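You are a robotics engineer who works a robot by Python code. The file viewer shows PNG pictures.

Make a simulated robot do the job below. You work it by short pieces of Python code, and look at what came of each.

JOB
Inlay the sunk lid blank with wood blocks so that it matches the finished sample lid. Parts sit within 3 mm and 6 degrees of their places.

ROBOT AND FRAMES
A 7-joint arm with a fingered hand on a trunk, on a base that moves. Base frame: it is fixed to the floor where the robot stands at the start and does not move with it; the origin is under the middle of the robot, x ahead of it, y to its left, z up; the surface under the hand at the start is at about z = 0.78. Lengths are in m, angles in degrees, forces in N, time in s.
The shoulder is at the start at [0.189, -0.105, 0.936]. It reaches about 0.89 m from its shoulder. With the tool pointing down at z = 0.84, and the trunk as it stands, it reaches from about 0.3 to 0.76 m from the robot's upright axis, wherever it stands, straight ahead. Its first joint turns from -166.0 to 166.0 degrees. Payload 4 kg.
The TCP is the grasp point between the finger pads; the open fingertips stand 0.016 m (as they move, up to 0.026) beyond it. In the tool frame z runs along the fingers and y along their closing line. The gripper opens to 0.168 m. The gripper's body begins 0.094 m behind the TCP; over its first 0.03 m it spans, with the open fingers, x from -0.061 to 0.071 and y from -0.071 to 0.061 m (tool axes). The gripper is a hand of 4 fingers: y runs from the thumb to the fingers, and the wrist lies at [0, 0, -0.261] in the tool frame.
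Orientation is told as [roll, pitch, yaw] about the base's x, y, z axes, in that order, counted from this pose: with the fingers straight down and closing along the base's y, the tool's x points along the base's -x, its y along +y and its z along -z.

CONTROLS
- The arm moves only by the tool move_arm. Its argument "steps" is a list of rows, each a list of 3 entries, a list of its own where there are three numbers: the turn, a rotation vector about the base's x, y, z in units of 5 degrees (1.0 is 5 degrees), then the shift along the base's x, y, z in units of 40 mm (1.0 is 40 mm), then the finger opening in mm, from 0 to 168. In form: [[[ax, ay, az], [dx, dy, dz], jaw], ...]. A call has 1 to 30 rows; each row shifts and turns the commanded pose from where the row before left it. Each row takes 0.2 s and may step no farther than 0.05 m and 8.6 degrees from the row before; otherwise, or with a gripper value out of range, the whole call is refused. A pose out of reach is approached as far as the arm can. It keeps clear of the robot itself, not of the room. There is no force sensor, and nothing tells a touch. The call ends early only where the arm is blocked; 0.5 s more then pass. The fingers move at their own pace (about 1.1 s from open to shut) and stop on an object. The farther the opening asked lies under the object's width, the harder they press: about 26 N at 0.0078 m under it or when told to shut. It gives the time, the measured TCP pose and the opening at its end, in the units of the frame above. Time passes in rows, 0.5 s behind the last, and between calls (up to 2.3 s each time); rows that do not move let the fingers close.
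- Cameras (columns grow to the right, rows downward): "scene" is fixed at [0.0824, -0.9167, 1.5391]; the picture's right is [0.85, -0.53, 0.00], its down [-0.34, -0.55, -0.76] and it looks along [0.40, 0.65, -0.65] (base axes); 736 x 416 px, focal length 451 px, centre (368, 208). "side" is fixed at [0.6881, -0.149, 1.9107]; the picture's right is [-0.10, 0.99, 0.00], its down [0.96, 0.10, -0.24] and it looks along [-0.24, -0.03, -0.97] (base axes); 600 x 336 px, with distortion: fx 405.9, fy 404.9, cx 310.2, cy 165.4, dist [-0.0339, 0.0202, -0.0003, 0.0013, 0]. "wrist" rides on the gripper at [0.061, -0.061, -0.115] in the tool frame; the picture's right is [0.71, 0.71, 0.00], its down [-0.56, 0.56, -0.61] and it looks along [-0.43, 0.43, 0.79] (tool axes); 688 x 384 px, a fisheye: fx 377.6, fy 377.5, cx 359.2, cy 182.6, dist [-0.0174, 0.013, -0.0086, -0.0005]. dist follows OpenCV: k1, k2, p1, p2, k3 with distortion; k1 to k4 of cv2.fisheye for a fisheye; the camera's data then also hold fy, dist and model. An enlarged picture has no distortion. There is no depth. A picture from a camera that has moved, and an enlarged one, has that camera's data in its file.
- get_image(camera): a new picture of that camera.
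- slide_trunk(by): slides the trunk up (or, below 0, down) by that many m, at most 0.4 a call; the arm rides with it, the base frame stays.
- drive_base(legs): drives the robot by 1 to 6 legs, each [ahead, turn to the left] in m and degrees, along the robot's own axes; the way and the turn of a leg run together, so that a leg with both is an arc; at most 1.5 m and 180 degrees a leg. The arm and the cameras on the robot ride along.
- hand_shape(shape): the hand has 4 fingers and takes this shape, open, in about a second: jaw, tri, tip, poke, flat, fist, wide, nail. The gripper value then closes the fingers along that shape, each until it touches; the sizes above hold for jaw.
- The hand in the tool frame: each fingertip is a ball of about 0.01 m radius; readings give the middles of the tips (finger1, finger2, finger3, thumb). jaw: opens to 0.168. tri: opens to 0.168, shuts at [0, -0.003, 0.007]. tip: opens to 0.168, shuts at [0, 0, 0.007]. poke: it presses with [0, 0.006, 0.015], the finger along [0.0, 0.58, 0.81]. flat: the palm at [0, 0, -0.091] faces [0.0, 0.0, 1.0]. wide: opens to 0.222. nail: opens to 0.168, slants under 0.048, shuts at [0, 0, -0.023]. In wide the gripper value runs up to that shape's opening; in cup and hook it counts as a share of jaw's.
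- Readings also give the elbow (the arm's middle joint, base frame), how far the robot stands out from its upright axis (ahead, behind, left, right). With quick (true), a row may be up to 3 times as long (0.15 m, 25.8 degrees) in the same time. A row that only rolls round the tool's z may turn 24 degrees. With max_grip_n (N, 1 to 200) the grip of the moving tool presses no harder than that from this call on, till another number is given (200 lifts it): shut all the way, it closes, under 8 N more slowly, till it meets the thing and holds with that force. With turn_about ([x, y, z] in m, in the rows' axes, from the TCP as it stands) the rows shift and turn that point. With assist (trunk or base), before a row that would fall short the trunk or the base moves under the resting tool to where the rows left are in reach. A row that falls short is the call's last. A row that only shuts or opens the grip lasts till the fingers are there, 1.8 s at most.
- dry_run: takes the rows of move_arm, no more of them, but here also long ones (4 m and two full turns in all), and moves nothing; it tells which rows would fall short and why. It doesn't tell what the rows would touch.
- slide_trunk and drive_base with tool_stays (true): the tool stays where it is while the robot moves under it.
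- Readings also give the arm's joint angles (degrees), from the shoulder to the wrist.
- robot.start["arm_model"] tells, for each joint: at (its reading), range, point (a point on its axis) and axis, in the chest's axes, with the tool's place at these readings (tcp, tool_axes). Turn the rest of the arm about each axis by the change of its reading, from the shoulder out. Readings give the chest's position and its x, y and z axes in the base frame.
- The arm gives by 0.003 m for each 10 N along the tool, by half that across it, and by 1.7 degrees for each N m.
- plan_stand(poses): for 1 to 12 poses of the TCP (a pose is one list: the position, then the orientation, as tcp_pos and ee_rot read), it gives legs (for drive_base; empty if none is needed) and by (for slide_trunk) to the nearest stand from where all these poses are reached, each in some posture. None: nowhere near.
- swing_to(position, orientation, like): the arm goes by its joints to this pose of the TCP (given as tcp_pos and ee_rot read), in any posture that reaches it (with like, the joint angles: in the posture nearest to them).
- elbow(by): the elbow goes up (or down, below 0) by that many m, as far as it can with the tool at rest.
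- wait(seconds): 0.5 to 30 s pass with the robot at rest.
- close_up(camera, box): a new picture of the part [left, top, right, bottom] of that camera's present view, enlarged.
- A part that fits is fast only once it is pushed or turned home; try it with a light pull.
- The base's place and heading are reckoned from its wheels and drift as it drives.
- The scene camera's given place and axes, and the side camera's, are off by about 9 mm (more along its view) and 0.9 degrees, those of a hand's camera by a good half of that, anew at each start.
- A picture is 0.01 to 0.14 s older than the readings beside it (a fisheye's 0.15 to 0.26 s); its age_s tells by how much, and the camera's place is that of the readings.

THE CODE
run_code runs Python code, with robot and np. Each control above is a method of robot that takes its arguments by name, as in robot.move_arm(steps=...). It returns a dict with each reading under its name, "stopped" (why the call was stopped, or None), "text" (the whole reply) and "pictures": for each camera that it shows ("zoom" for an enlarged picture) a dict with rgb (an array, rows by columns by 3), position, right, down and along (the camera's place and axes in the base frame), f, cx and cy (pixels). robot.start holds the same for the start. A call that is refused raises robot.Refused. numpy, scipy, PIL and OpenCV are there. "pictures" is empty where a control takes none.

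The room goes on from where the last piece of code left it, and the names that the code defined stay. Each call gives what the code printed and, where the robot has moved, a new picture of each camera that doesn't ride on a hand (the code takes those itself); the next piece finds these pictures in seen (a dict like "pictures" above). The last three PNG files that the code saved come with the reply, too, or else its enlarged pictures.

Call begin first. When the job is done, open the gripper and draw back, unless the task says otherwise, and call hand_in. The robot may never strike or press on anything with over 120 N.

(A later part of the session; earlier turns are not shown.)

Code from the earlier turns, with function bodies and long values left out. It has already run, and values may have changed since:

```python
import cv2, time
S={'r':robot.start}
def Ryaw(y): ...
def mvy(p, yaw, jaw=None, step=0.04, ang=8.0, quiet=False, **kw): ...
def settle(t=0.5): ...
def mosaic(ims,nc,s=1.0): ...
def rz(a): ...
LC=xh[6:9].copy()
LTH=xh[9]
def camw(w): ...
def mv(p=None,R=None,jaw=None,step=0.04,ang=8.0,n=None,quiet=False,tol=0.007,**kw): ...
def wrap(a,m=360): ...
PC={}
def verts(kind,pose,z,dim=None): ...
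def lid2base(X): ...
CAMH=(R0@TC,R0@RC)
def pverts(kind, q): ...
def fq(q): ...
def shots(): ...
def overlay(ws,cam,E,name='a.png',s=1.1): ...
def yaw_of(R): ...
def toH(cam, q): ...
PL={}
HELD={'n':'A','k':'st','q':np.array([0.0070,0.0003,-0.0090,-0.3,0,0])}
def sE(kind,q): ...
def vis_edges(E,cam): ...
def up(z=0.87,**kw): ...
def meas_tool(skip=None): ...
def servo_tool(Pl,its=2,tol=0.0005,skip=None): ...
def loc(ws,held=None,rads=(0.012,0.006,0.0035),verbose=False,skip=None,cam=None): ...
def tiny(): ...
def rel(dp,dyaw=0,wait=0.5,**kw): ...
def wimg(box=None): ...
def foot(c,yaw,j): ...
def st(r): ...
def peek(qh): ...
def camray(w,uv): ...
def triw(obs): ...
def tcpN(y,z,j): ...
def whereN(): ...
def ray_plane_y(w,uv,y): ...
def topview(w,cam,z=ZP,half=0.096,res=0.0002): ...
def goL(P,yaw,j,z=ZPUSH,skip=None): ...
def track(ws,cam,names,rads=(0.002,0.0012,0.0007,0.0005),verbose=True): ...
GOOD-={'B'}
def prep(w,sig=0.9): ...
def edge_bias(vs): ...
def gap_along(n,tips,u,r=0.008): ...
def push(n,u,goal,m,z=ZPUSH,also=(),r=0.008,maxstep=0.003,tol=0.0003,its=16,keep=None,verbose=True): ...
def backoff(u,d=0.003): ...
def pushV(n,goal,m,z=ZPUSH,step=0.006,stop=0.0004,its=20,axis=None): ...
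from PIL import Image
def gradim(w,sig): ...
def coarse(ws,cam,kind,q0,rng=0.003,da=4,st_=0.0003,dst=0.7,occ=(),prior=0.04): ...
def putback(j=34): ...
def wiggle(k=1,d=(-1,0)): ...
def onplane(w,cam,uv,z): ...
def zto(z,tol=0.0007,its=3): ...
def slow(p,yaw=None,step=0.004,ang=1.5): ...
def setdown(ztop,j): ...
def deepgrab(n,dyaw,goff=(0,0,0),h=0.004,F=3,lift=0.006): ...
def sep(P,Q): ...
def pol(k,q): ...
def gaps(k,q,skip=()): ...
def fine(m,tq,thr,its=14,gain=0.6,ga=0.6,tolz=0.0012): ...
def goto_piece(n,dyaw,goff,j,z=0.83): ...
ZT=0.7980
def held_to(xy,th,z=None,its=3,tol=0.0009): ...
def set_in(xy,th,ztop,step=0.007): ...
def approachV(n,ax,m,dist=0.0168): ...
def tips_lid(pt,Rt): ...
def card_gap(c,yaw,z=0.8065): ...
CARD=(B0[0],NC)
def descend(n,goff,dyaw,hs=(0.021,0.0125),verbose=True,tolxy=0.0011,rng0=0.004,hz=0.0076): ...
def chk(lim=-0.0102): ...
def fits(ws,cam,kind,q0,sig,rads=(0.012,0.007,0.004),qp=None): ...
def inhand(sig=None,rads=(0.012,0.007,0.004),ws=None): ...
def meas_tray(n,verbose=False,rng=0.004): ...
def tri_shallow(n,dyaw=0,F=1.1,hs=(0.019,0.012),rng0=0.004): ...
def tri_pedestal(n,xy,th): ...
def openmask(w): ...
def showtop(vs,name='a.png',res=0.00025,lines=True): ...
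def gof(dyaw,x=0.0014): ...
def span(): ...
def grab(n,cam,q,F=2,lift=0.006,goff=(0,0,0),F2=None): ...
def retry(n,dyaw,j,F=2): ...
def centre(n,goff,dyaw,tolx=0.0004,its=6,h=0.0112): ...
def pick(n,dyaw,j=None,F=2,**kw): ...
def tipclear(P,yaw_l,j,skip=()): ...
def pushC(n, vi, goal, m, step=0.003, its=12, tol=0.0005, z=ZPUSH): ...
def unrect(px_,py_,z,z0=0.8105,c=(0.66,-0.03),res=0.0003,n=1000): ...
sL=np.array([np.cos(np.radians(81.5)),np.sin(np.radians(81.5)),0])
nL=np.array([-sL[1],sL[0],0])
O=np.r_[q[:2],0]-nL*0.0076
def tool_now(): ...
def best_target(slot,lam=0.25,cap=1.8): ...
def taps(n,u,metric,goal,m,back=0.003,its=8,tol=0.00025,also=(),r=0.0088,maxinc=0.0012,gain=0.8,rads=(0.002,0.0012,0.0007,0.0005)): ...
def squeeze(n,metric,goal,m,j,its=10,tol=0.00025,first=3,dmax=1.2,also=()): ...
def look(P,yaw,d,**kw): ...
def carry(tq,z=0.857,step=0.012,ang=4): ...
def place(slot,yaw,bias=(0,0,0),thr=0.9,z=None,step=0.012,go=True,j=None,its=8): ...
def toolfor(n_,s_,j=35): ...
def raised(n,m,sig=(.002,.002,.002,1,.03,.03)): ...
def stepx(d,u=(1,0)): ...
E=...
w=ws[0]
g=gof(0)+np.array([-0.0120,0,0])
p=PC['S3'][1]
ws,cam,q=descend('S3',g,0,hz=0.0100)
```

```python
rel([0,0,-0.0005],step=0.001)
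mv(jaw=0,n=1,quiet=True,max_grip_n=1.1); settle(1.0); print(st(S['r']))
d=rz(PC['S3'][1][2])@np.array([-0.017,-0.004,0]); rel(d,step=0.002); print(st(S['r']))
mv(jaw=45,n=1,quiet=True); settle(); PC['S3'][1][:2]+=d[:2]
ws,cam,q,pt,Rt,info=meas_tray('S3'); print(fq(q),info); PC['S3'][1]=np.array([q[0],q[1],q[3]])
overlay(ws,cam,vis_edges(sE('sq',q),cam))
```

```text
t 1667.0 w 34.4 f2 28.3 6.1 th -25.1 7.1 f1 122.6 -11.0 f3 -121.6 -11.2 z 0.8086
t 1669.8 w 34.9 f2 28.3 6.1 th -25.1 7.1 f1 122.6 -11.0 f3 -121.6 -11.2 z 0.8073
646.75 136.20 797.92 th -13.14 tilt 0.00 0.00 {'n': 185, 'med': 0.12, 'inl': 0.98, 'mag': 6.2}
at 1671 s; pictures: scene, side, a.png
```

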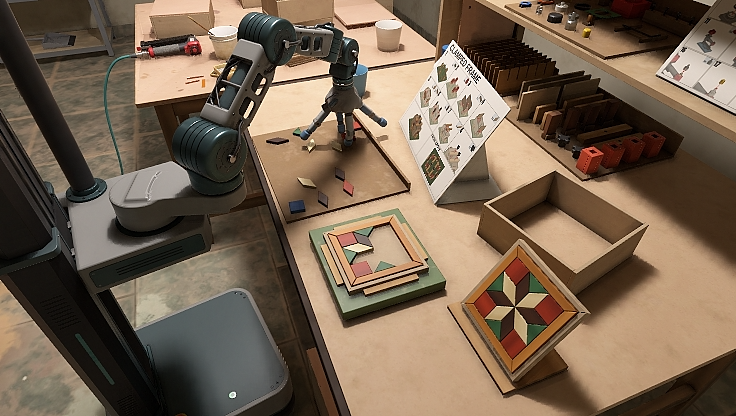

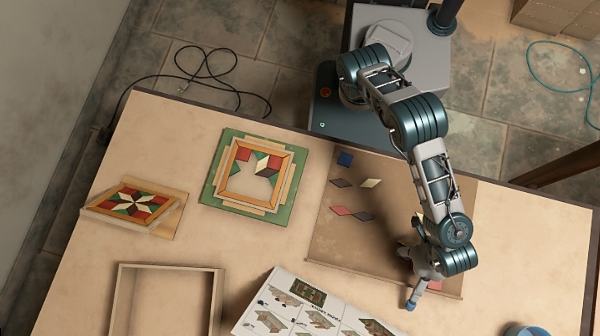

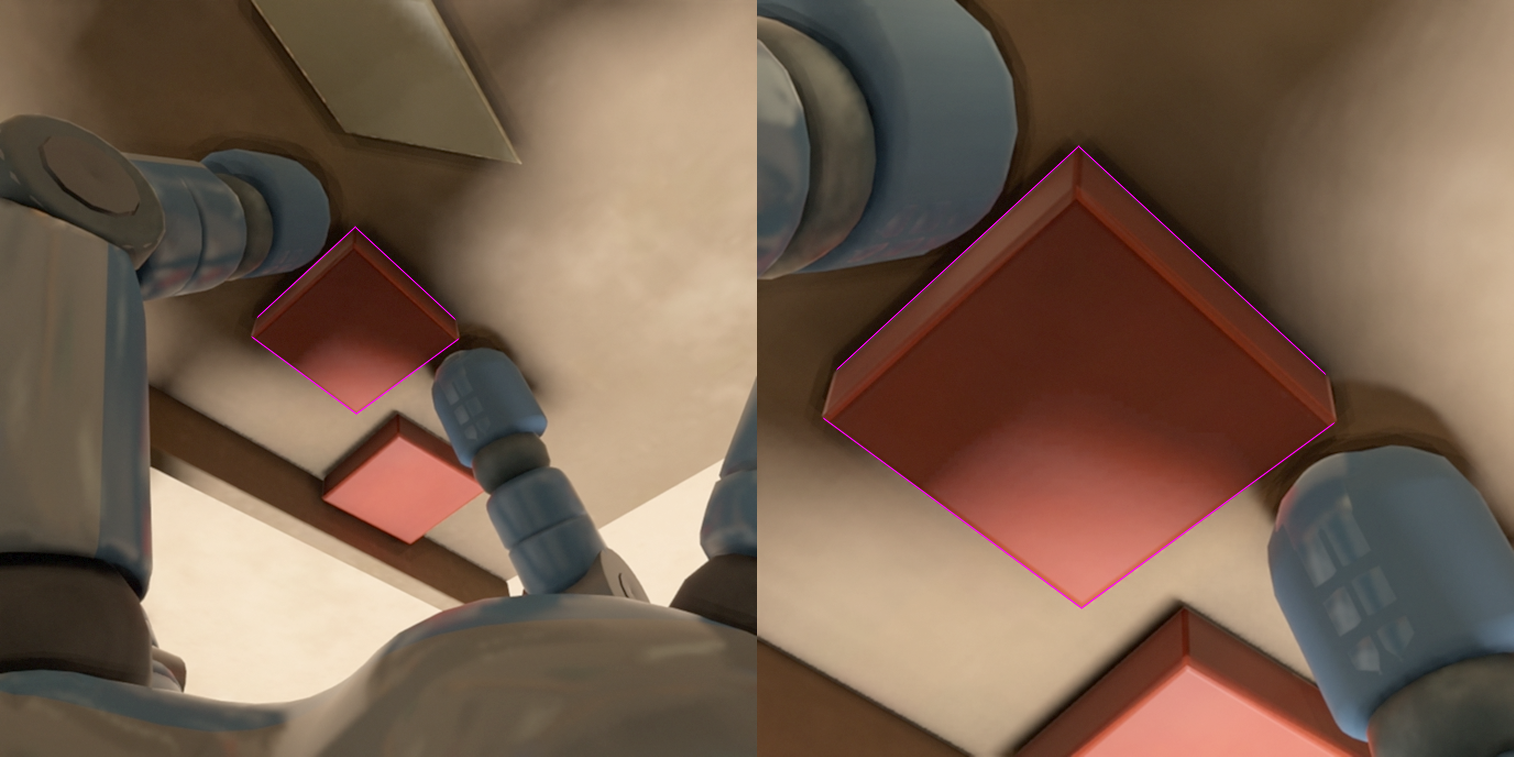

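```python
rel([0,0,0.003],step=0.002,wait=0); g=gof(0)
rel(rz(q[3])@np.array([0.012,0,0]),step=0.003)
ws,cam,q=descend('S3',g,0,hs=(0.0125,),hz=0.0095,rng0=0.002); ws,cam,q=centre('S3',g,0,h=0.0086,tolx=0.0008,its=5); print(st(S['r']))
grab('S3',cam,q,F=1.1,goff=g)
```

```text
tool in piece [-1.46 -0.57 13.18] 0.29 z 0.8106 jump [-0.5 -0.4  0. ] 174 0.91
 tool in piece [-0.21  0.15 11.97] -0.21 z 0.8113 jump [-0.  -0.1 -0. ] 171 0.92
 tool in piece [-0.1   0.27  9.4 ] -0.2 z 0.8076 jump [-0.4 -0.1 -0. ] 176 0.92
 tool in piece [-0.1   0.27  9.4 ] 0.19 z 0.8076 176 0.94
 tool in piece [-0.37 -0.62  9.29] 0.18 z 0.8075 183 0.94
 tool in piece [-0.18 -0.14  8.62] 0.18 z 0.8073 182 0.93
t 1678.0 w 45.9 f2 31.8 6.0 th -32.6 5.7 f1 124.1 -12.8 f3 -123.8 -12.0 z 0.8062
 shut t 1680.4 w 35.7 f2 26.7 5.8 th -25.3 7.1 f1 119.6 -9.1 f3 -120.7 -8.7 z 0.8063
    -1.20 0.03 -8.62 th 0.26 tilt 0.05 0.48 {'n': 126, 'med': 0.18, 'inl': 0.91, 'mag': 6.3}
   t 1683.2 w 35.7 f2 26.7 5.8 th -25.3 7.1 f1 119.6 -9.1 f3 -120.7 -8.7 z 0.8081 -1.18 0.01 -8.78 th 0.20 tilt 0.44 0.52 127 0.99
   t 1684.7 w 34.1 f2 26.4 6.5 th -25.3 7.1 f1 119.6 -9.1 f3 -120.7 -8.7 z 0.8144 -1.20 0.02 -9.13 th 0.20 tilt -0.39 0.51 128 0.97
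at 1685 s; pictures: scene, side, a.png
```

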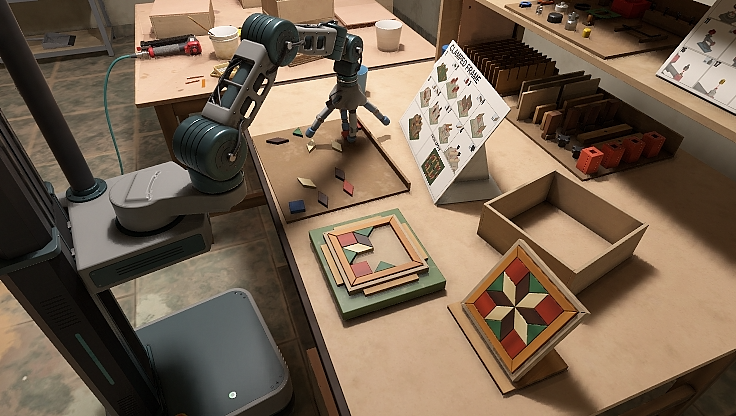

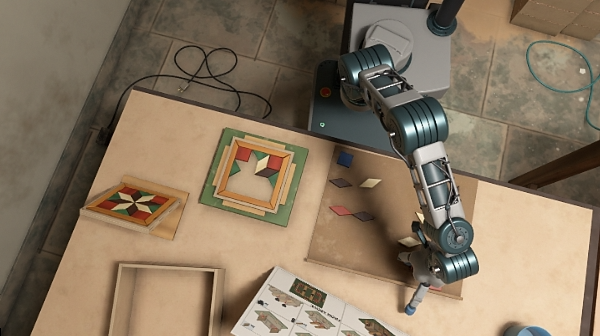

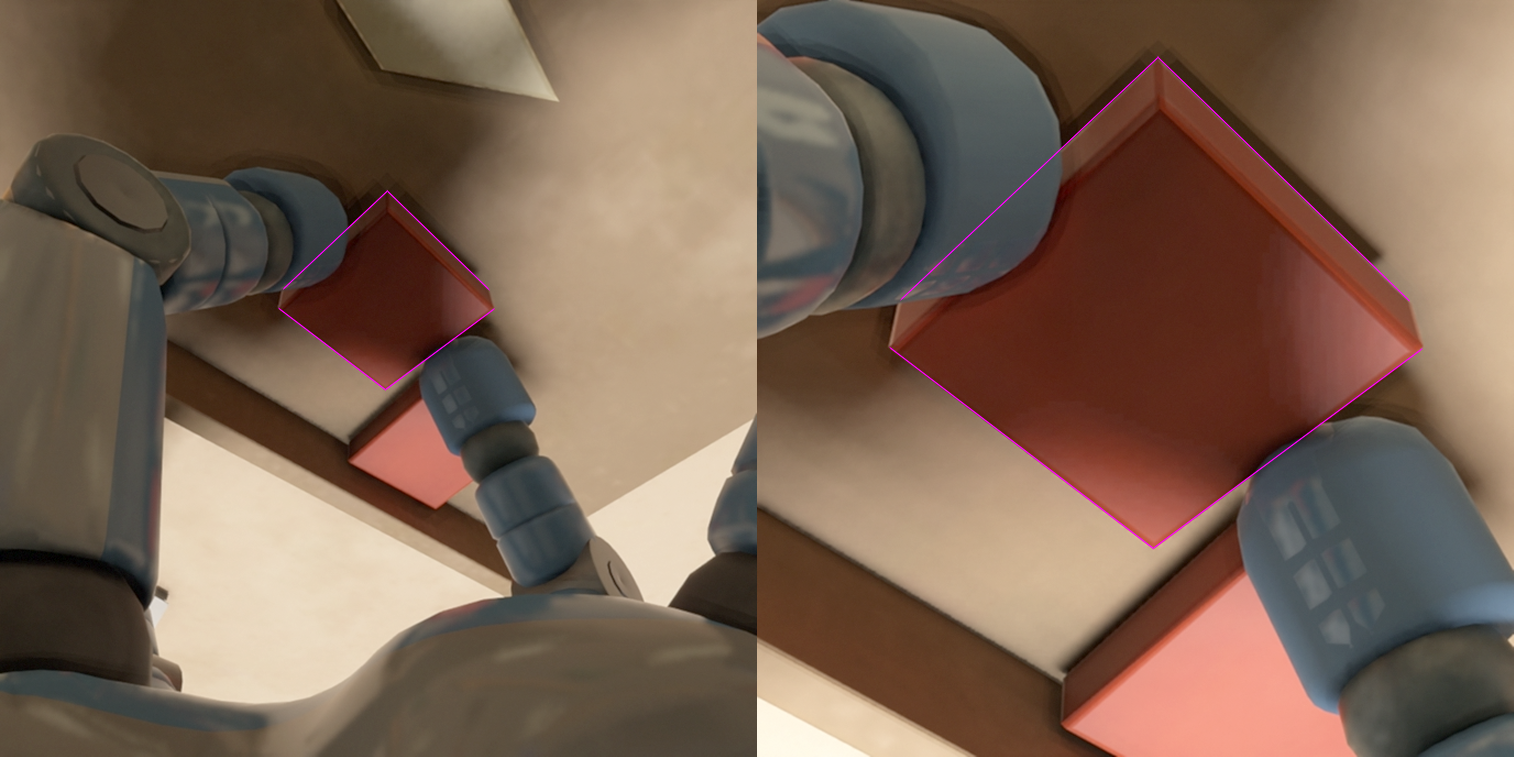

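```python
for i in range(3):
    settle(1.5); ws=chk()
tiny()
```

```text
t 1686.2 w 34.7 f2 26.4 6.5 th -27.0 6.4 f1 119.6 -9.1 f3 -120.7 -8.7 z 0.8144 -1.21 -0.11 -8.98 th 0.16 tilt 0.03 0.50 131 0.97
   t 1687.7 w 34.7 f2 26.4 6.5 th -27.0 6.4 f1 119.6 -9.1 f3 -120.7 -8.7 z 0.8144 -1.20 -0.11 -8.99 th 0.17 tilt 0.07 0.50 131 0.98
   t 1689.2 w 34.7 f2 26.4 6.5 th -27.0 6.4 f1 119.6 -9.1 f3 -120.7 -8.7 z 0.8144 -1.20 -0.12 -8.99 th 0.17 tilt 0.07 0.50 131 0.99
at 1689 s; pictures: scene, side, a.png
```

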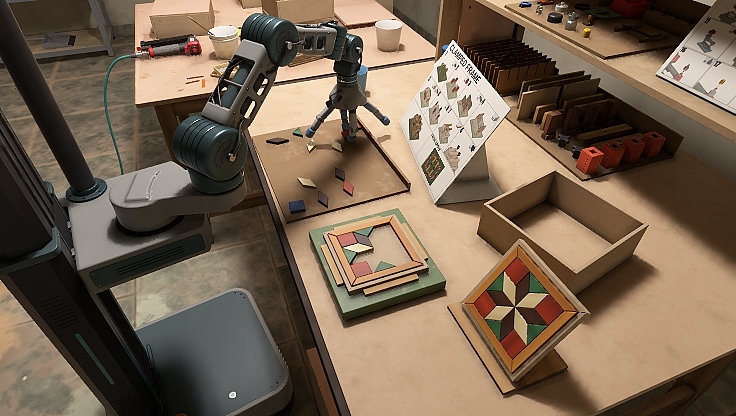

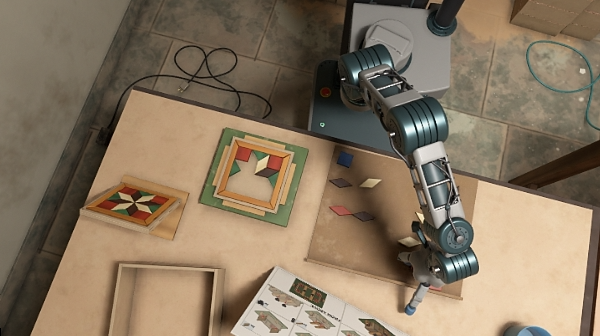

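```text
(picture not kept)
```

```python
m=place('sq0',-9.8,bias=(-0.2,-0.2,0),thr=1.15,z=0.0150,j=50,its=6)
```

```text
t 1697.0 w 34.8 f2 26.4 6.5 th -27.0 6.4 f1 119.6 -9.1 f3 -120.7 -8.7 z 0.8532 -1.08 0.01 -9.41 th 0.04 tilt 0.32 -0.27 131 0.93
yaw -9.9 t 1701.9 w 10.8 f2 16.2 7.2 th -13.6 7.2 f1 124.3 -13.6 f3 -123.7 -13.3 z 0.8530
-2.11 -0.03 -8.50 th 0.64 tilt 0.56 -0.59 {'n': 18, 'med': 0.73, 'inl': 0.5, 'mag': 1.7} t 1703.5 w 0.0 f2 9.4 7.3 th -5.9 7.4 f1 121.8 -10.5 f3 -120.2 -9.3 z 0.8487
Traceback (most recent call last):
  File "code187", line 1, in <module>
    m=place('sq0',-9.8,bias=(-0.2,-0.2,0),thr=1.15,z=0.0150,j=50,its=6)
  File "code159", line 13, in place
    m,ok=servo_held([xy[0],xy[1],z+0.002,th],tol=0.0012,tolz=0.0015,tola=0.6,its=2)
         ~~~~~~~~~~^^^^^^^^^^^^^^^^^^^^^^^^^^^^^^^^^^^^^^^^^^^^^^^^^^^^^^^^^^^^^^^^
  File "code42", line 15, in servo_held
    ws,cam,q=first if (i==0 and first) else meas_held(verbose); e=tq[:3]-q[:3]; ea=wrap(tq[3]-q[3])
                                            ~~~~~~~~~^^^^^^^^^
  File "code42", line 5, in meas_held
    overlay(ws,CAMH,vis_edges(sE(k,qh),CAMH)); print(fq(qh),info,st(S['r'])); raise RuntimeError('hold doubtful')
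                                                                              ^^^^^^^^^^^^^^^^^^^^^^^^^^^^^^^^^^^
RuntimeError: hold doubtful
at 1704 s; pictures: scene, side, a.png
```

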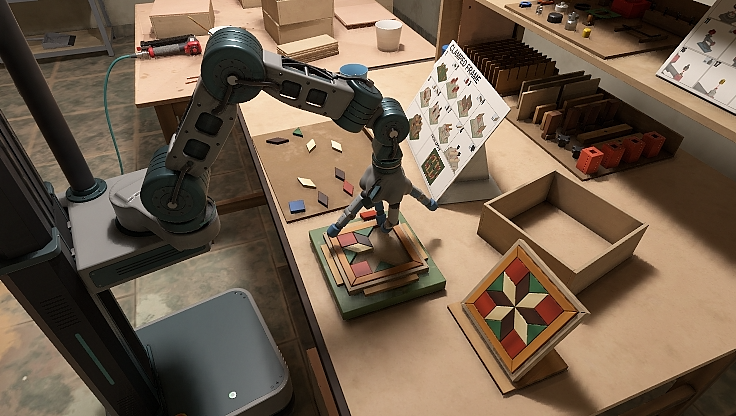

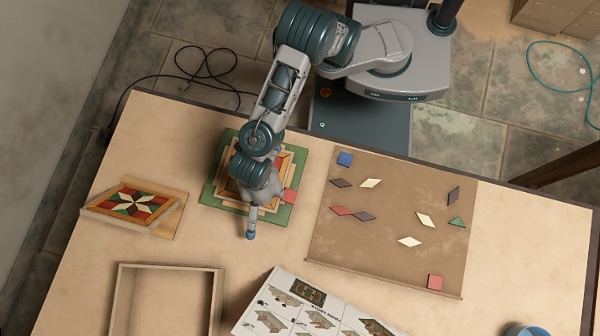

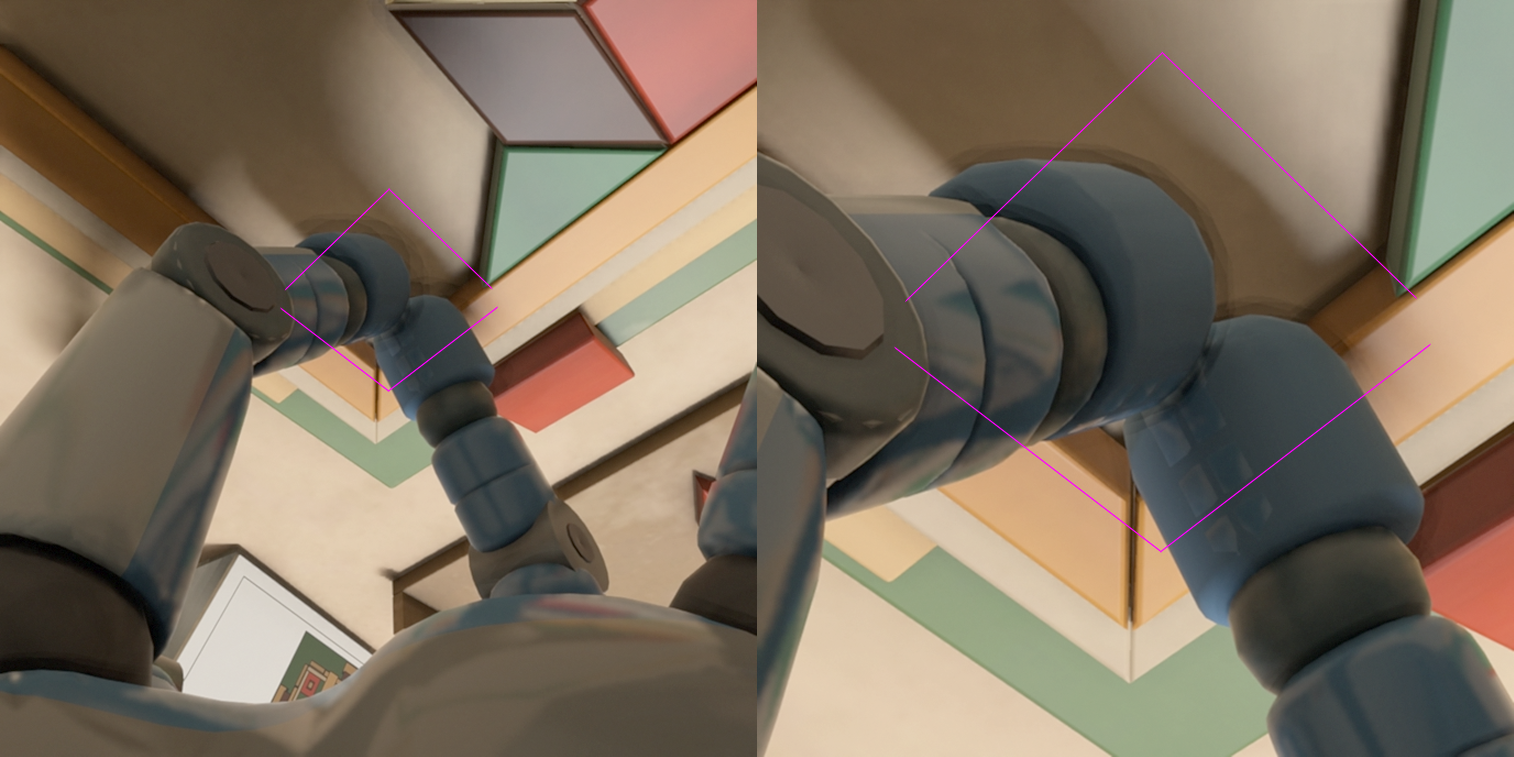

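```python
HELD.clear(); up(0.875); mv(jaw=45,n=1,quiet=True,max_grip_n=10)
P=lid2base([0.045,0.108,-0.002])
vs=[]
for yw in (-10,-100,-190):
    look(P,yw,0.075,quiet=True); w=wimg((240,40,480,280)); cam=loc([wimg((200,0,520,320))]); vs.append((w,cam))
Image.fromarray(mosaic([w['rgb'] for w,c in vs],3)).save('a.png'); print([w['rgb'].shape for w,c in vs])
```

```text
[(688, 688, 3), (688, 688, 3), (688, 688, 3)]
at 1713 s; pictures: scene, side
```

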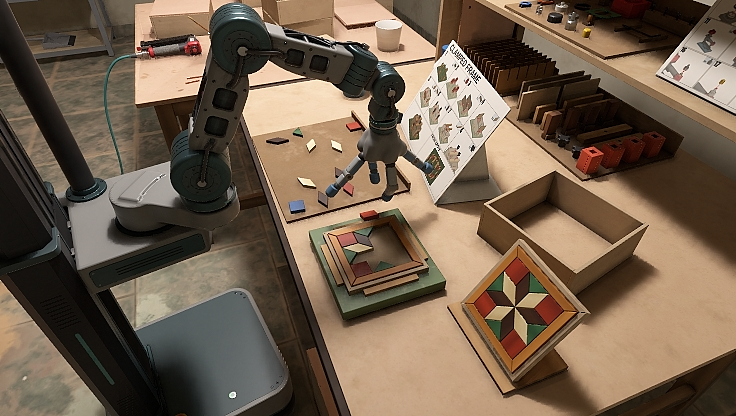

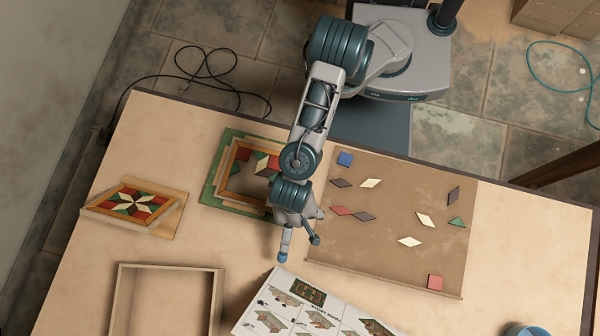

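```python
Image.fromarray(mosaic([w['rgb'] for w,c in vs],3)).resize((1800,600)).save('a.png')
```

```text
at 1713 s; pictures: a.png
```

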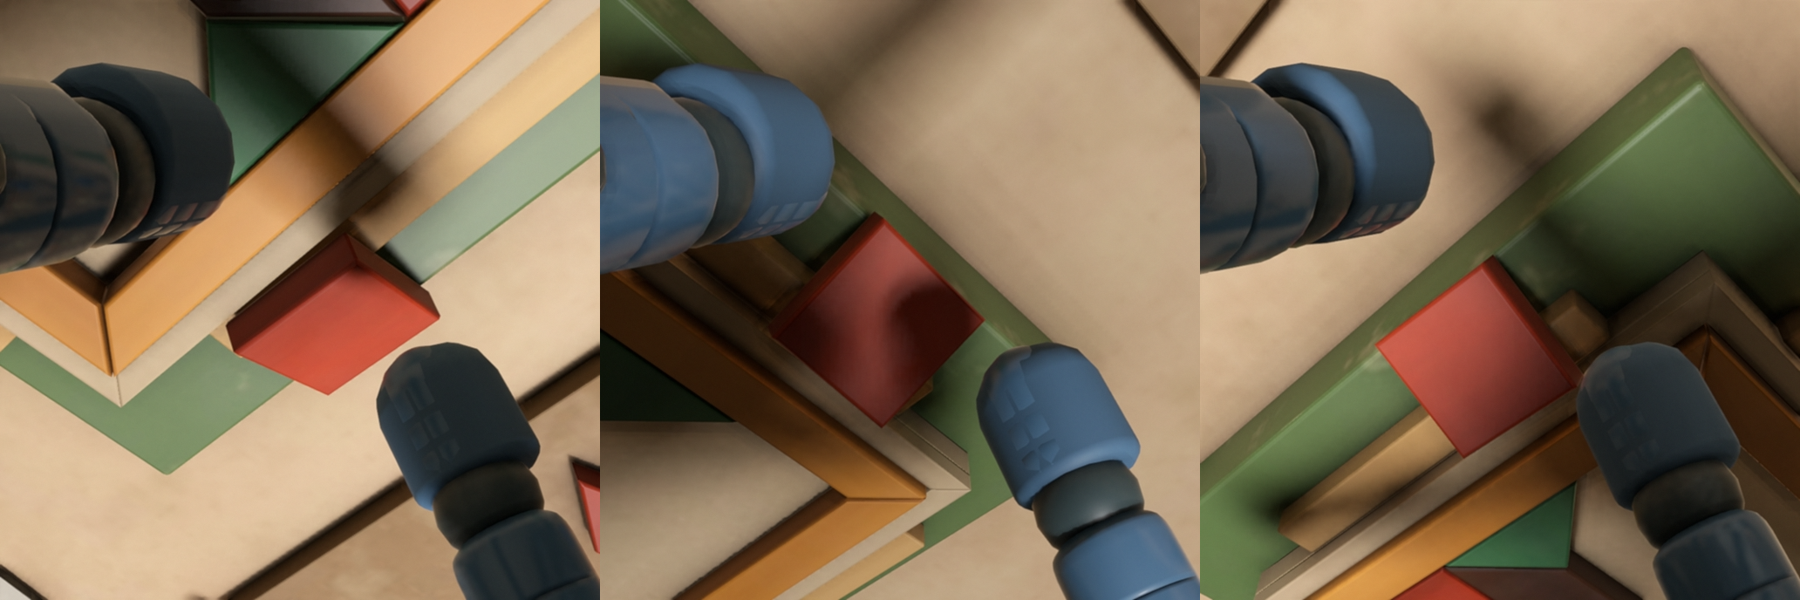

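```python
uv=np.array([[(357,265),(439,316),(329,394),(236,354)],[(178,337),(280,220),(383,321),(282,426)],[(264,457),(178,345),(293,263),(378,385)]],float)*688/600
def tri_pt(rays):
    A=np.zeros((3,3)); b=np.zeros(3)
    for o,d in rays: M=np.eye(3)-np.outer(d,d); A+=M; b+=M@o
    return np.linalg.solve(A,b)
X=[]
for i in range(4):
    rays=[]
    for (w,cam),u in zip(vs,uv):
        d=cam[1]@np.array([(u[i,0]-w['cx'])/w['f'],(u[i,1]-w['cy'])/w['f'],1]); rays.append((cam[0],d/np.linalg.norm(d)))
    X.append(tri_pt(rays))
X=np.array(X); print((X*1000).round(1)); c=X.mean(0); n_=np.cross(X[3]-X[1],X[2]-X[0]); n_/=np.linalg.norm(n_); print(c*1000,n_,np.degrees(np.arccos(abs(n_[2]))))
```

```text
[[ 13.9  97.    8.5]
 [ 14.8 129.9  -6.6]
 [ 52.6 128.3  -6. ]
 [ 50.8  95.    8.7]]
[ 33.02558929 112.56358059   1.14817929] [0.00961588 0.41047812 0.91181975] 24.2419492115988
at 1713 s; pictures: none, as the robot has not moved
```

```python
qS=np.array([c[0],c[1],c[2],-2.5,-np.radians(24.2),0.01])
def measS(q0,sig=(.002,.002,.002,2,.03,.03)):
    ws,cam,pt,Rt=meas_tool(); q,info=fits(ws,cam,'sq',q0,sig); print('tool',(pt*1000).round(1),round(yaw_of(Rt),1),'sq',fq(q),info); return ws,cam,pt,Rt,q
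yaw=LTH-92.5
mvy(lid2base([0.033,0.1126,0.05]),yaw,jaw=46,quiet=True,tol=0.01); mvy(lid2base([0.033,0.1126,0.032]),yaw,step=0.005,quiet=True); settle()
ws,cam,pt,Rt=servo_tool([0.033,0.1126,0.028],its=2,tol=0.001)
ws,cam,pt,Rt,qS=measS(qS); overlay(ws,cam,vis_edges(sE('sq',qS),cam))
```

```text
tool [ 32.7 112.8  28.3] -91.4 sq 31.90 115.41 5.92 th -4.84 tilt -23.91 8.86 {'n': 163, 'med': 0.22, 'inl': 0.88, 'mag': 8.5}
at 1719 s; pictures: scene, side, a.png
```

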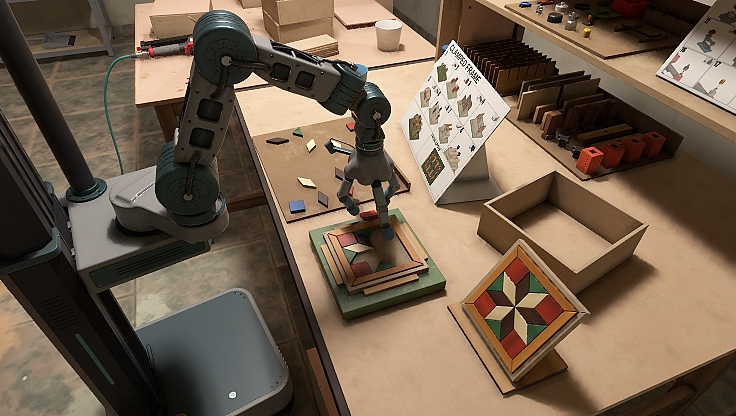

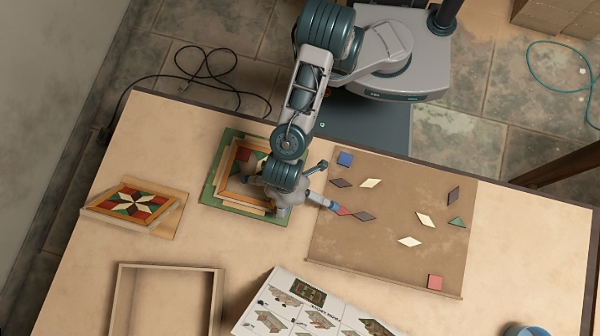

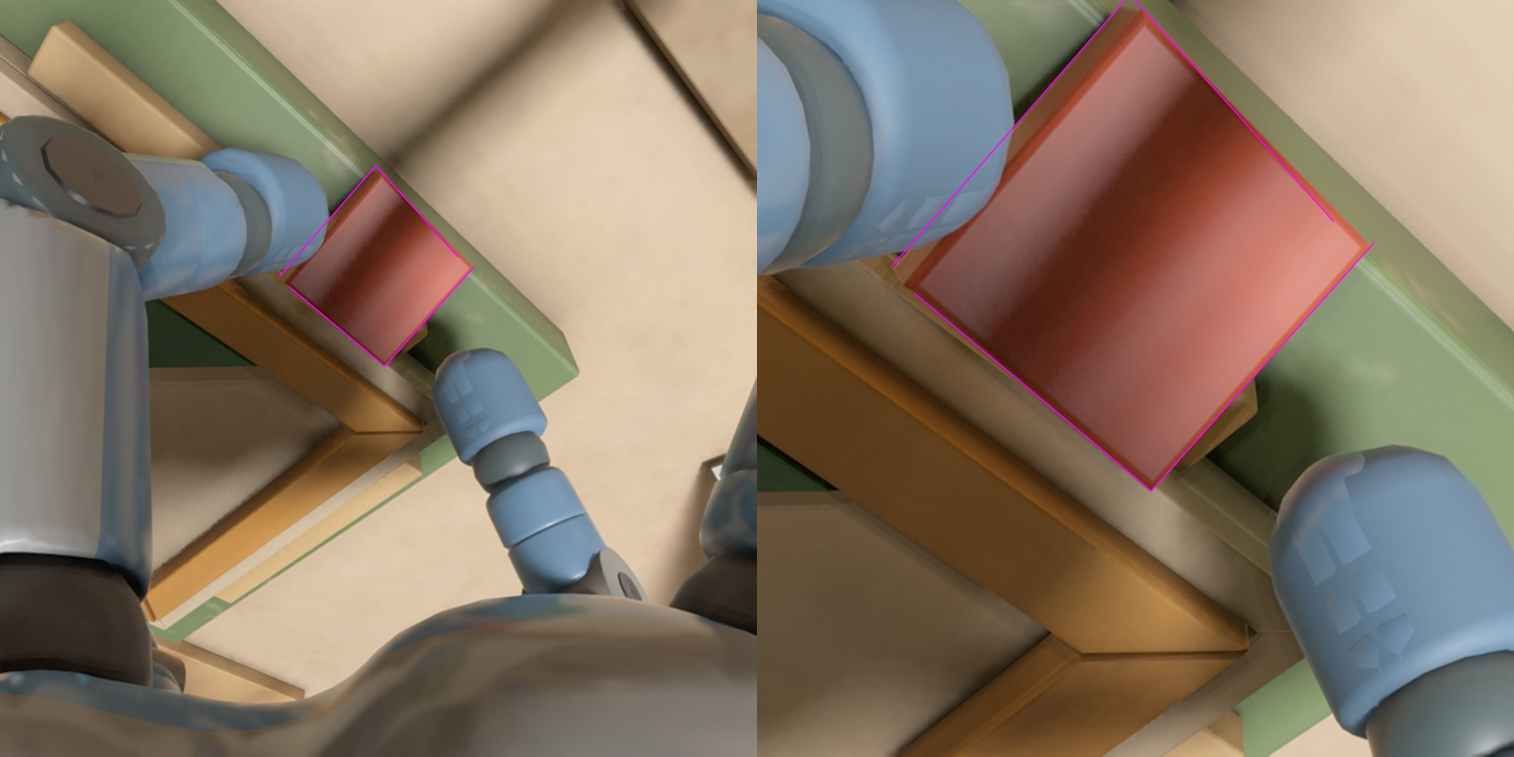

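```python
qS=np.array([c[0],c[1],c[2],-2.5,-np.radians(24.2),0.01])
ws,cam,pt,Rt=servo_tool([0.033,0.1126,0.020],its=2,tol=0.0008)
top,bot=pverts('sq',qS); E=[('t',top[i],top[(i+1)%4]) for i in range(4)]+[('v',top[i],bot[i]) for i in range(4)]
overlay(ws,cam,E); print((pt*1000).round(1),loc.info,yaw_of(Rt))
```

```text
[ 33.6 113.2  19.9] {'n': 238, 'med': 0.17, 'inl': 0.88, 'dx': array([-0.21, -0.28,  1.38, -1.05,  1.05, -0.87])} -91.42617091165891
at 1720 s; pictures: scene, side, a.png
```

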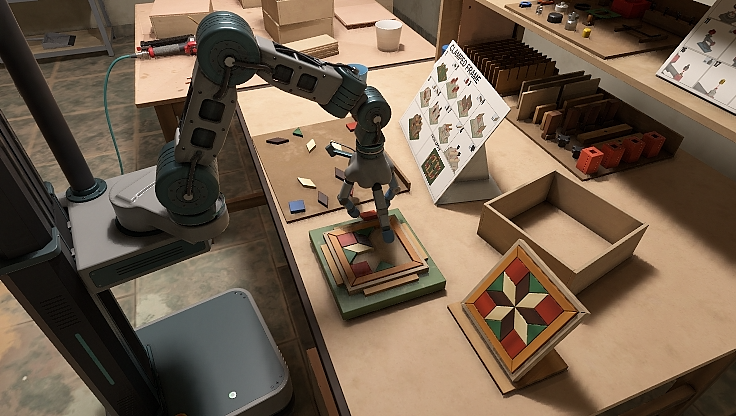

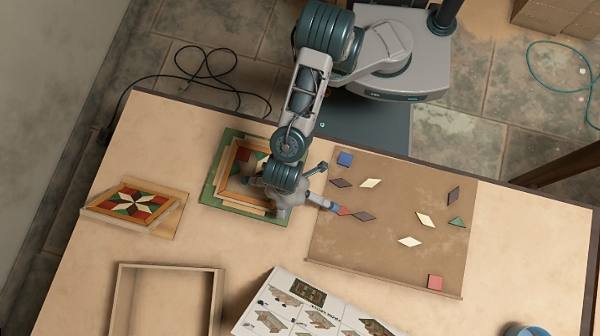

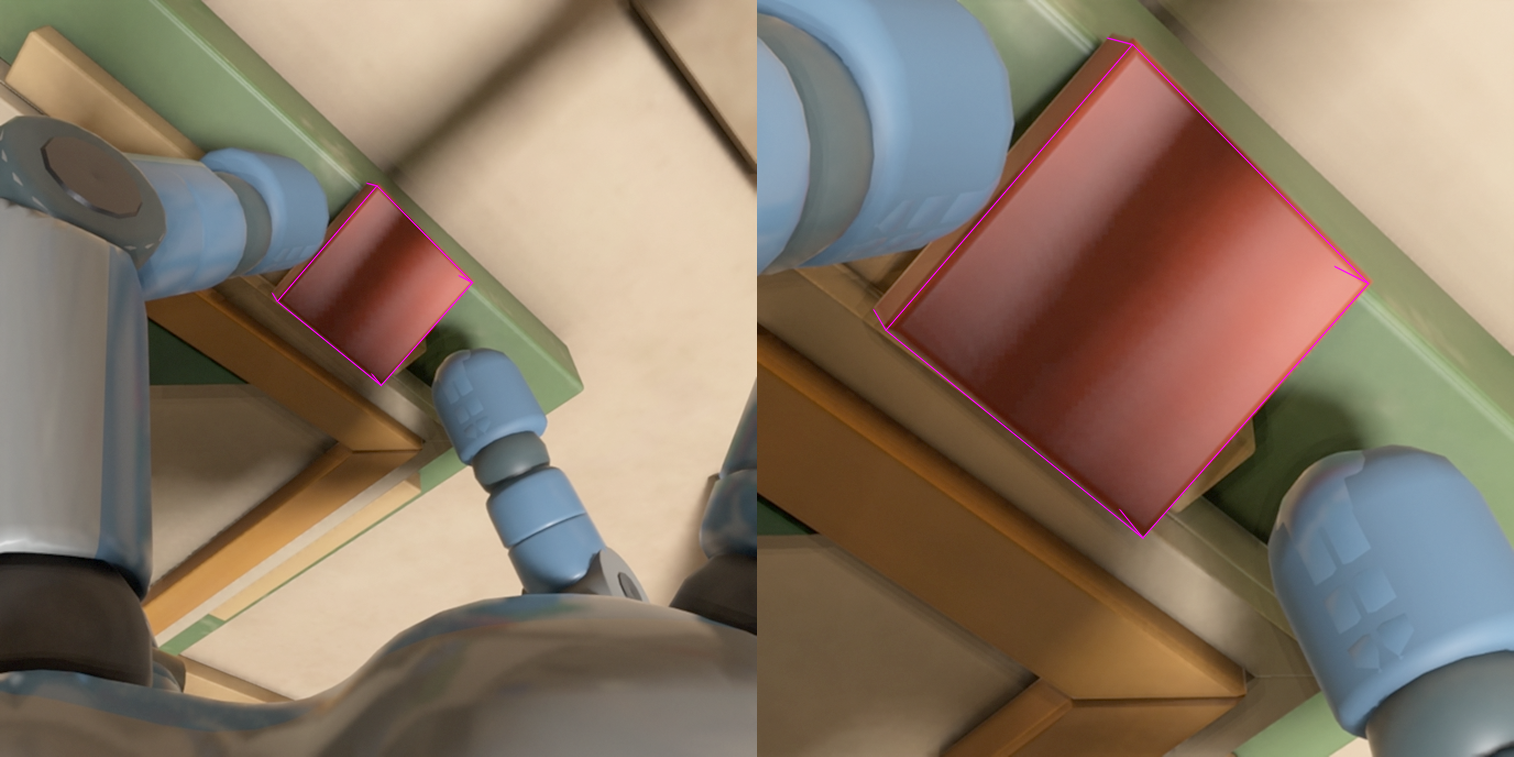

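```python
rel([0,0,0],-1.0,step=0.002)
ws,cam,pt,Rt=servo_tool([0.0330,0.1126,0.011],its=1,tol=0.0008)
ws,cam,pt,Rt=servo_tool([0.0330,0.1126,0.0062],its=2,tol=0.0007); print((pt*1000).round(1),loc.info,st(S['r']))
HELD.clear(); HELD.update(n='S3',k='sq',q=toH(cam,qS)); print(fq(HELD['q']))
mv(jaw=0,n=1,quiet=True,max_grip_n=2); settle(1.0); print(st(S['r']))
rel([0,0,0.004],step=0.001); ws=shots(); print(st(S['r']))
top,bot=pverts('sq',HELD['q']); E=[('t',top[i],top[(i+1)%4]) for i in range(4)]+[('v',top[i],bot[i]) for i in range(4)]
overlay(ws,CAMH,E)
```

```text
[ 32.5 112.9   6. ] {'n': 166, 'med': 0.21, 'inl': 0.84, 'dx': array([ 0.39,  0.5 ,  1.52,  0.96,  0.25, -0.9 ])} t 1724.2 w 44.5 f2 31.6 6.9 th -31.9 6.7 f1 124.2 -11.1 f3 -124.1 -12.7 z 0.8283
0.33 0.55 -4.86 th 90.00 tilt 0.50 -24.35
t 1727.8 w 0.1 f2 9.3 7.6 th -6.3 7.7 f1 120.1 -8.0 f3 -119.8 -7.9 z 0.8283
t 1729.3 w 0.1 f2 9.3 7.6 th -6.3 7.7 f1 120.1 -8.0 f3 -119.8 -7.9 z 0.8312
at 1729 s; pictures: scene, side, a.png
```

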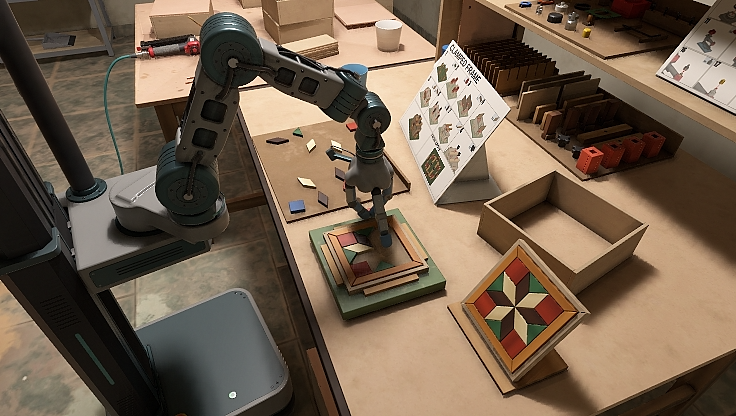

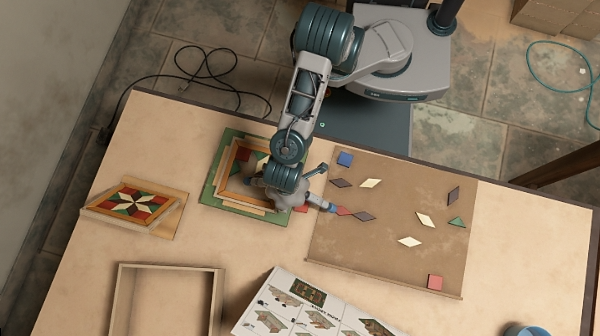

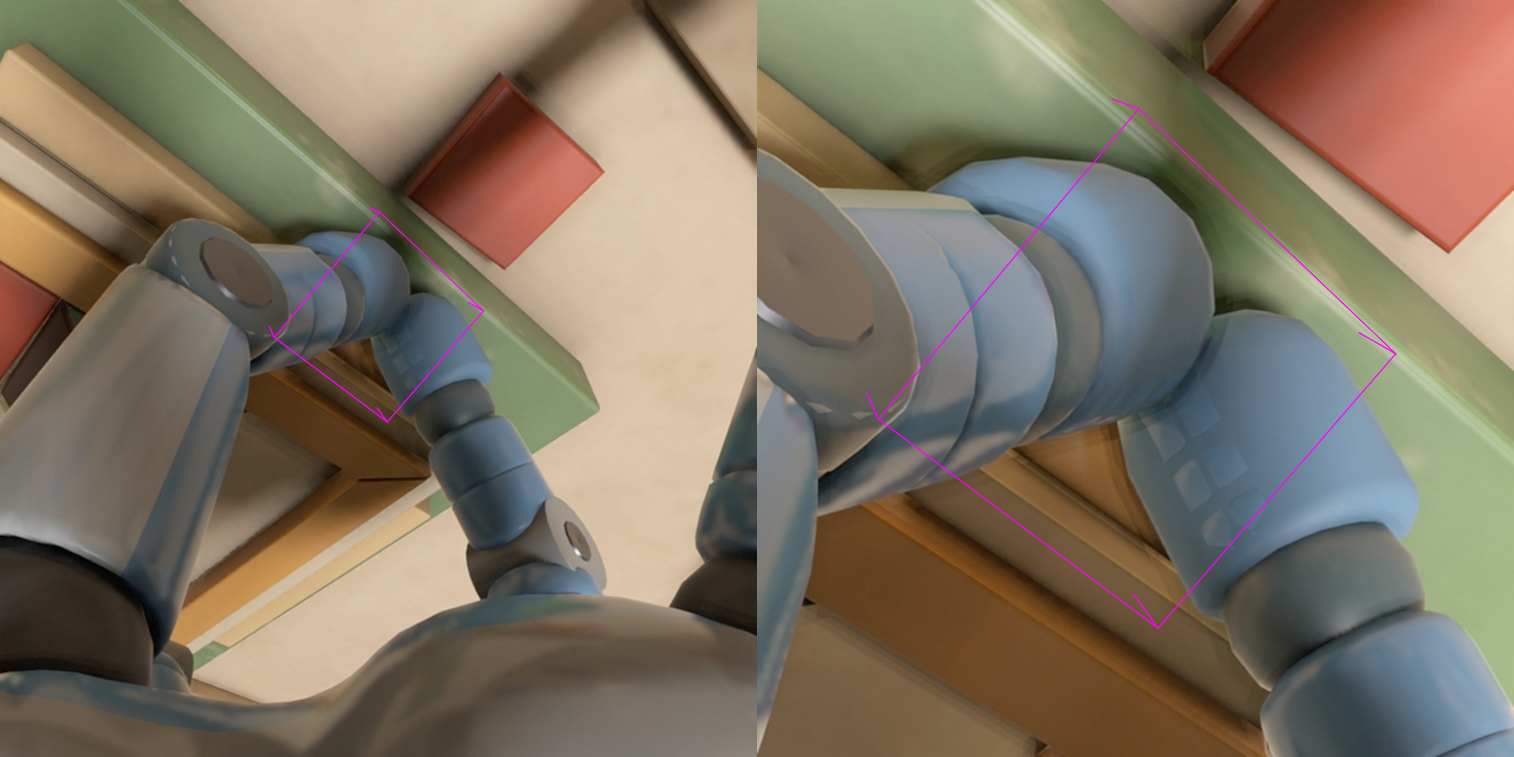

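```python
HELD.clear(); rel([0,0,0.012],step=0.004,wait=0); up(0.875); mv(jaw=45,n=1,quiet=True,max_grip_n=10)
P=lid2base([0.045,0.165,-0.033])
look(P,-100,0.11,quiet=True); w=wimg((240,40,480,280)); cam=loc([wimg((200,0,520,320))])
Image.fromarray(w['rgb']).save('a.png')
```

```text
at 1734 s; pictures: scene, side, a.png
```

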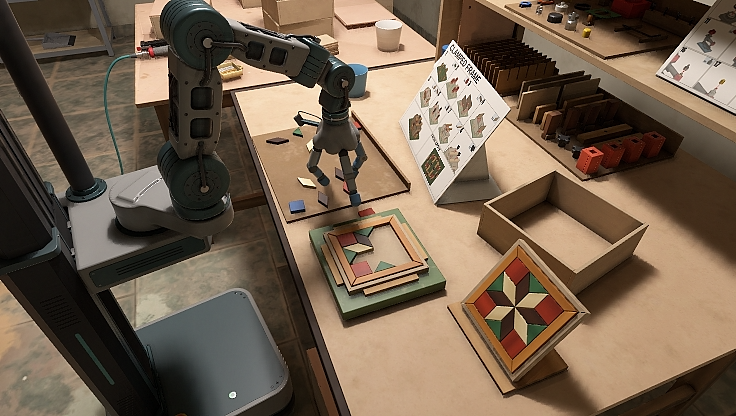

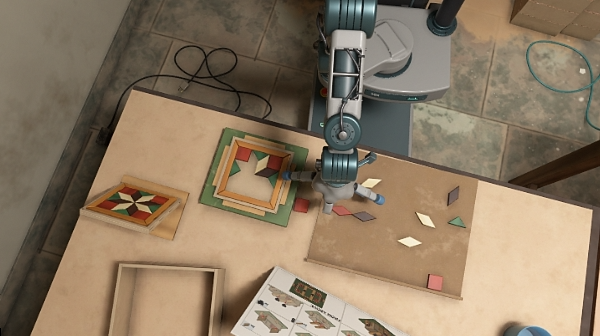

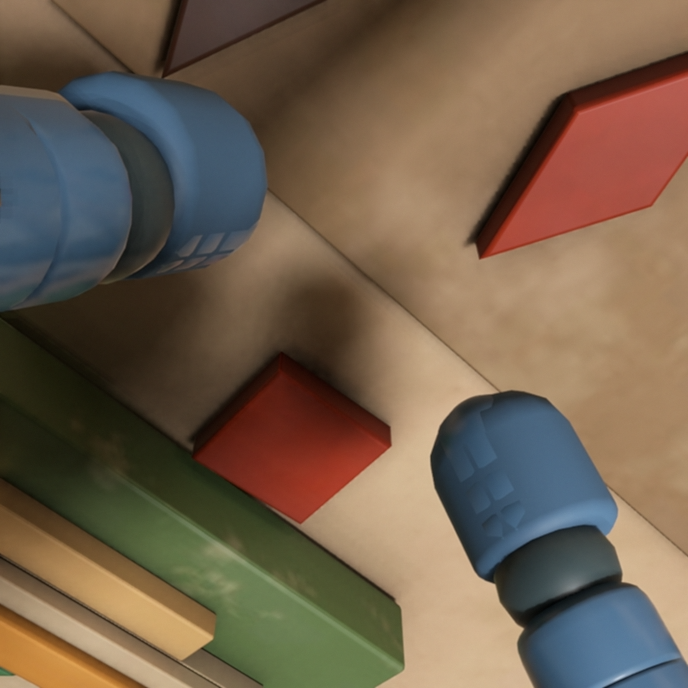

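```python
zt=0.788-LC[2]
X=onplane(w,cam,np.array([(283,372),(390,447),(301,522),(194,455)],float),zt); print((X*1000).round(1),X.mean(0)*1000)
d=X[2]-X[1]; th=np.degrees(np.arctan2(d[1],d[0])); print(th)
q,info=fits([w],cam,'sq',[X.mean(0)[0],X.mean(0)[1],zt,wrap(th,90),0,0],[.003,.003,.0005,3,1e-4,1e-4],rads=(0.008,0.005,0.004)); print(fq(q),info); qS=q.copy()
print('tray edge',(onplane(w,cam,np.array([(60,5),(270,190),(500,392),(680,548)],float),0.789-LC[2])*1000).round(1))
print('jig foot',(onplane(w,cam,np.array([(15,322),(195,457),(401,603)],float),0.779-LC[2])*1000).round(1))
overlay([w],cam,vis_edges(sE('sq',q),cam))
```

```text
[[ 25.2 165.8 -33.5]
 [ 61.5 168.6 -33.5]
 [ 64.4 132.3 -33.5]
 [ 27.5 129.5 -33.5]] [ 44.61969396 149.0723985  -33.52881586]
-85.40702710405085
42.48 149.89 -30.80 th 4.56 tilt 0.00 -0.00 {'n': 96, 'med': 0.72, 'inl': 0.56, 'mag': 8.4}
tray edge [[-65.3 198.1 -32.5]
 [-10.8 199.2 -32.5]
 [ 66.7 201.  -32.5]
 [145.9 203.2 -32.5]]
jig foot [[-27.7 124.  -42.5]
 [ 32.4 122.6 -42.5]
 [116.9 123.3 -42.5]]
at 1734 s; pictures: a.png
```

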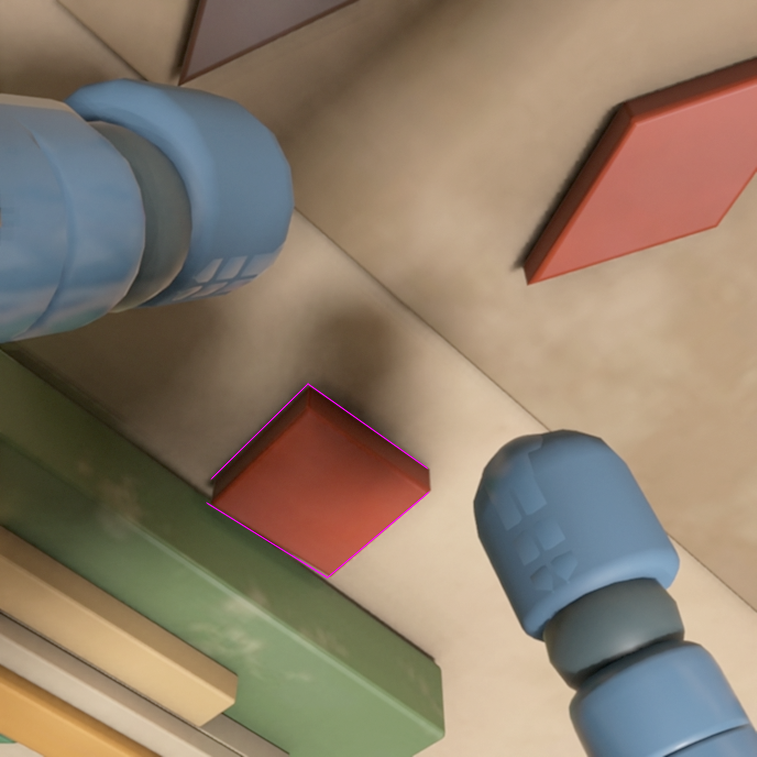

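```python
qS=np.array([0.0446,0.1491,zt,4.5,0,0])
mvy([0.50,-0.17,0.875],-121.9,jaw=2,quiet=True,tol=0.01); settle(1.0)
sc=robot.get_image(camera='scene')['pictures']['scene']
def pj(p,P):
    d=np.array(P)-p['position']; z=d@np.array(p['along']); return np.array([p['cx']+p['f']*(d@np.array(p['right']))/z,p['cy']+p['f']*(d@np.array(p['down']))/z])
u0=pj(sc,S['r']['tcp_pos']); print(u0,st(S['r']))
z=robot.close_up(camera='scene',box=[int(u0[0]-40),int(u0[1]-60),int(u0[0]+40),int(u0[1]+20)])['pictures']['zoom']
im=z['rgb'].copy(); T0=np.array(S['r']['tcp_pos']); yv=Ryaw(-121.9)[:,1]
for h in range(-20,81,10):
    a=pj(z,T0+[0,0,h/1000]-yv*0.06); b=pj(z,T0+[0,0,h/1000]+yv*0.06); cv2.line(im,tuple(np.round(a).astype(int)),tuple(np.round(b).astype(int)),(255,0,255) if h else (0,255,0),1)
for y in range(-60,61,10):
    a=pj(z,T0+[0,0,-0.02]+yv*y/1000); b=pj(z,T0+[0,0,0.08]+yv*y/1000); cv2.line(im,tuple(np.round(a).astype(int)),tuple(np.round(b).astype(int)),(255,0,255) if y else (0,255,0),1)
Image.fromarray(np.hstack([z['rgb'],im])).save('a.png')
```

```text
[349.61105339 188.6446201 ] t 1735.8 w 0.0 f2 6.3 7.3 th -7.4 6.0 f1 114.8 -4.6 f3 -115.7 -6.1 z 0.8719
at 1736 s; pictures: scene, side, a.png
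```

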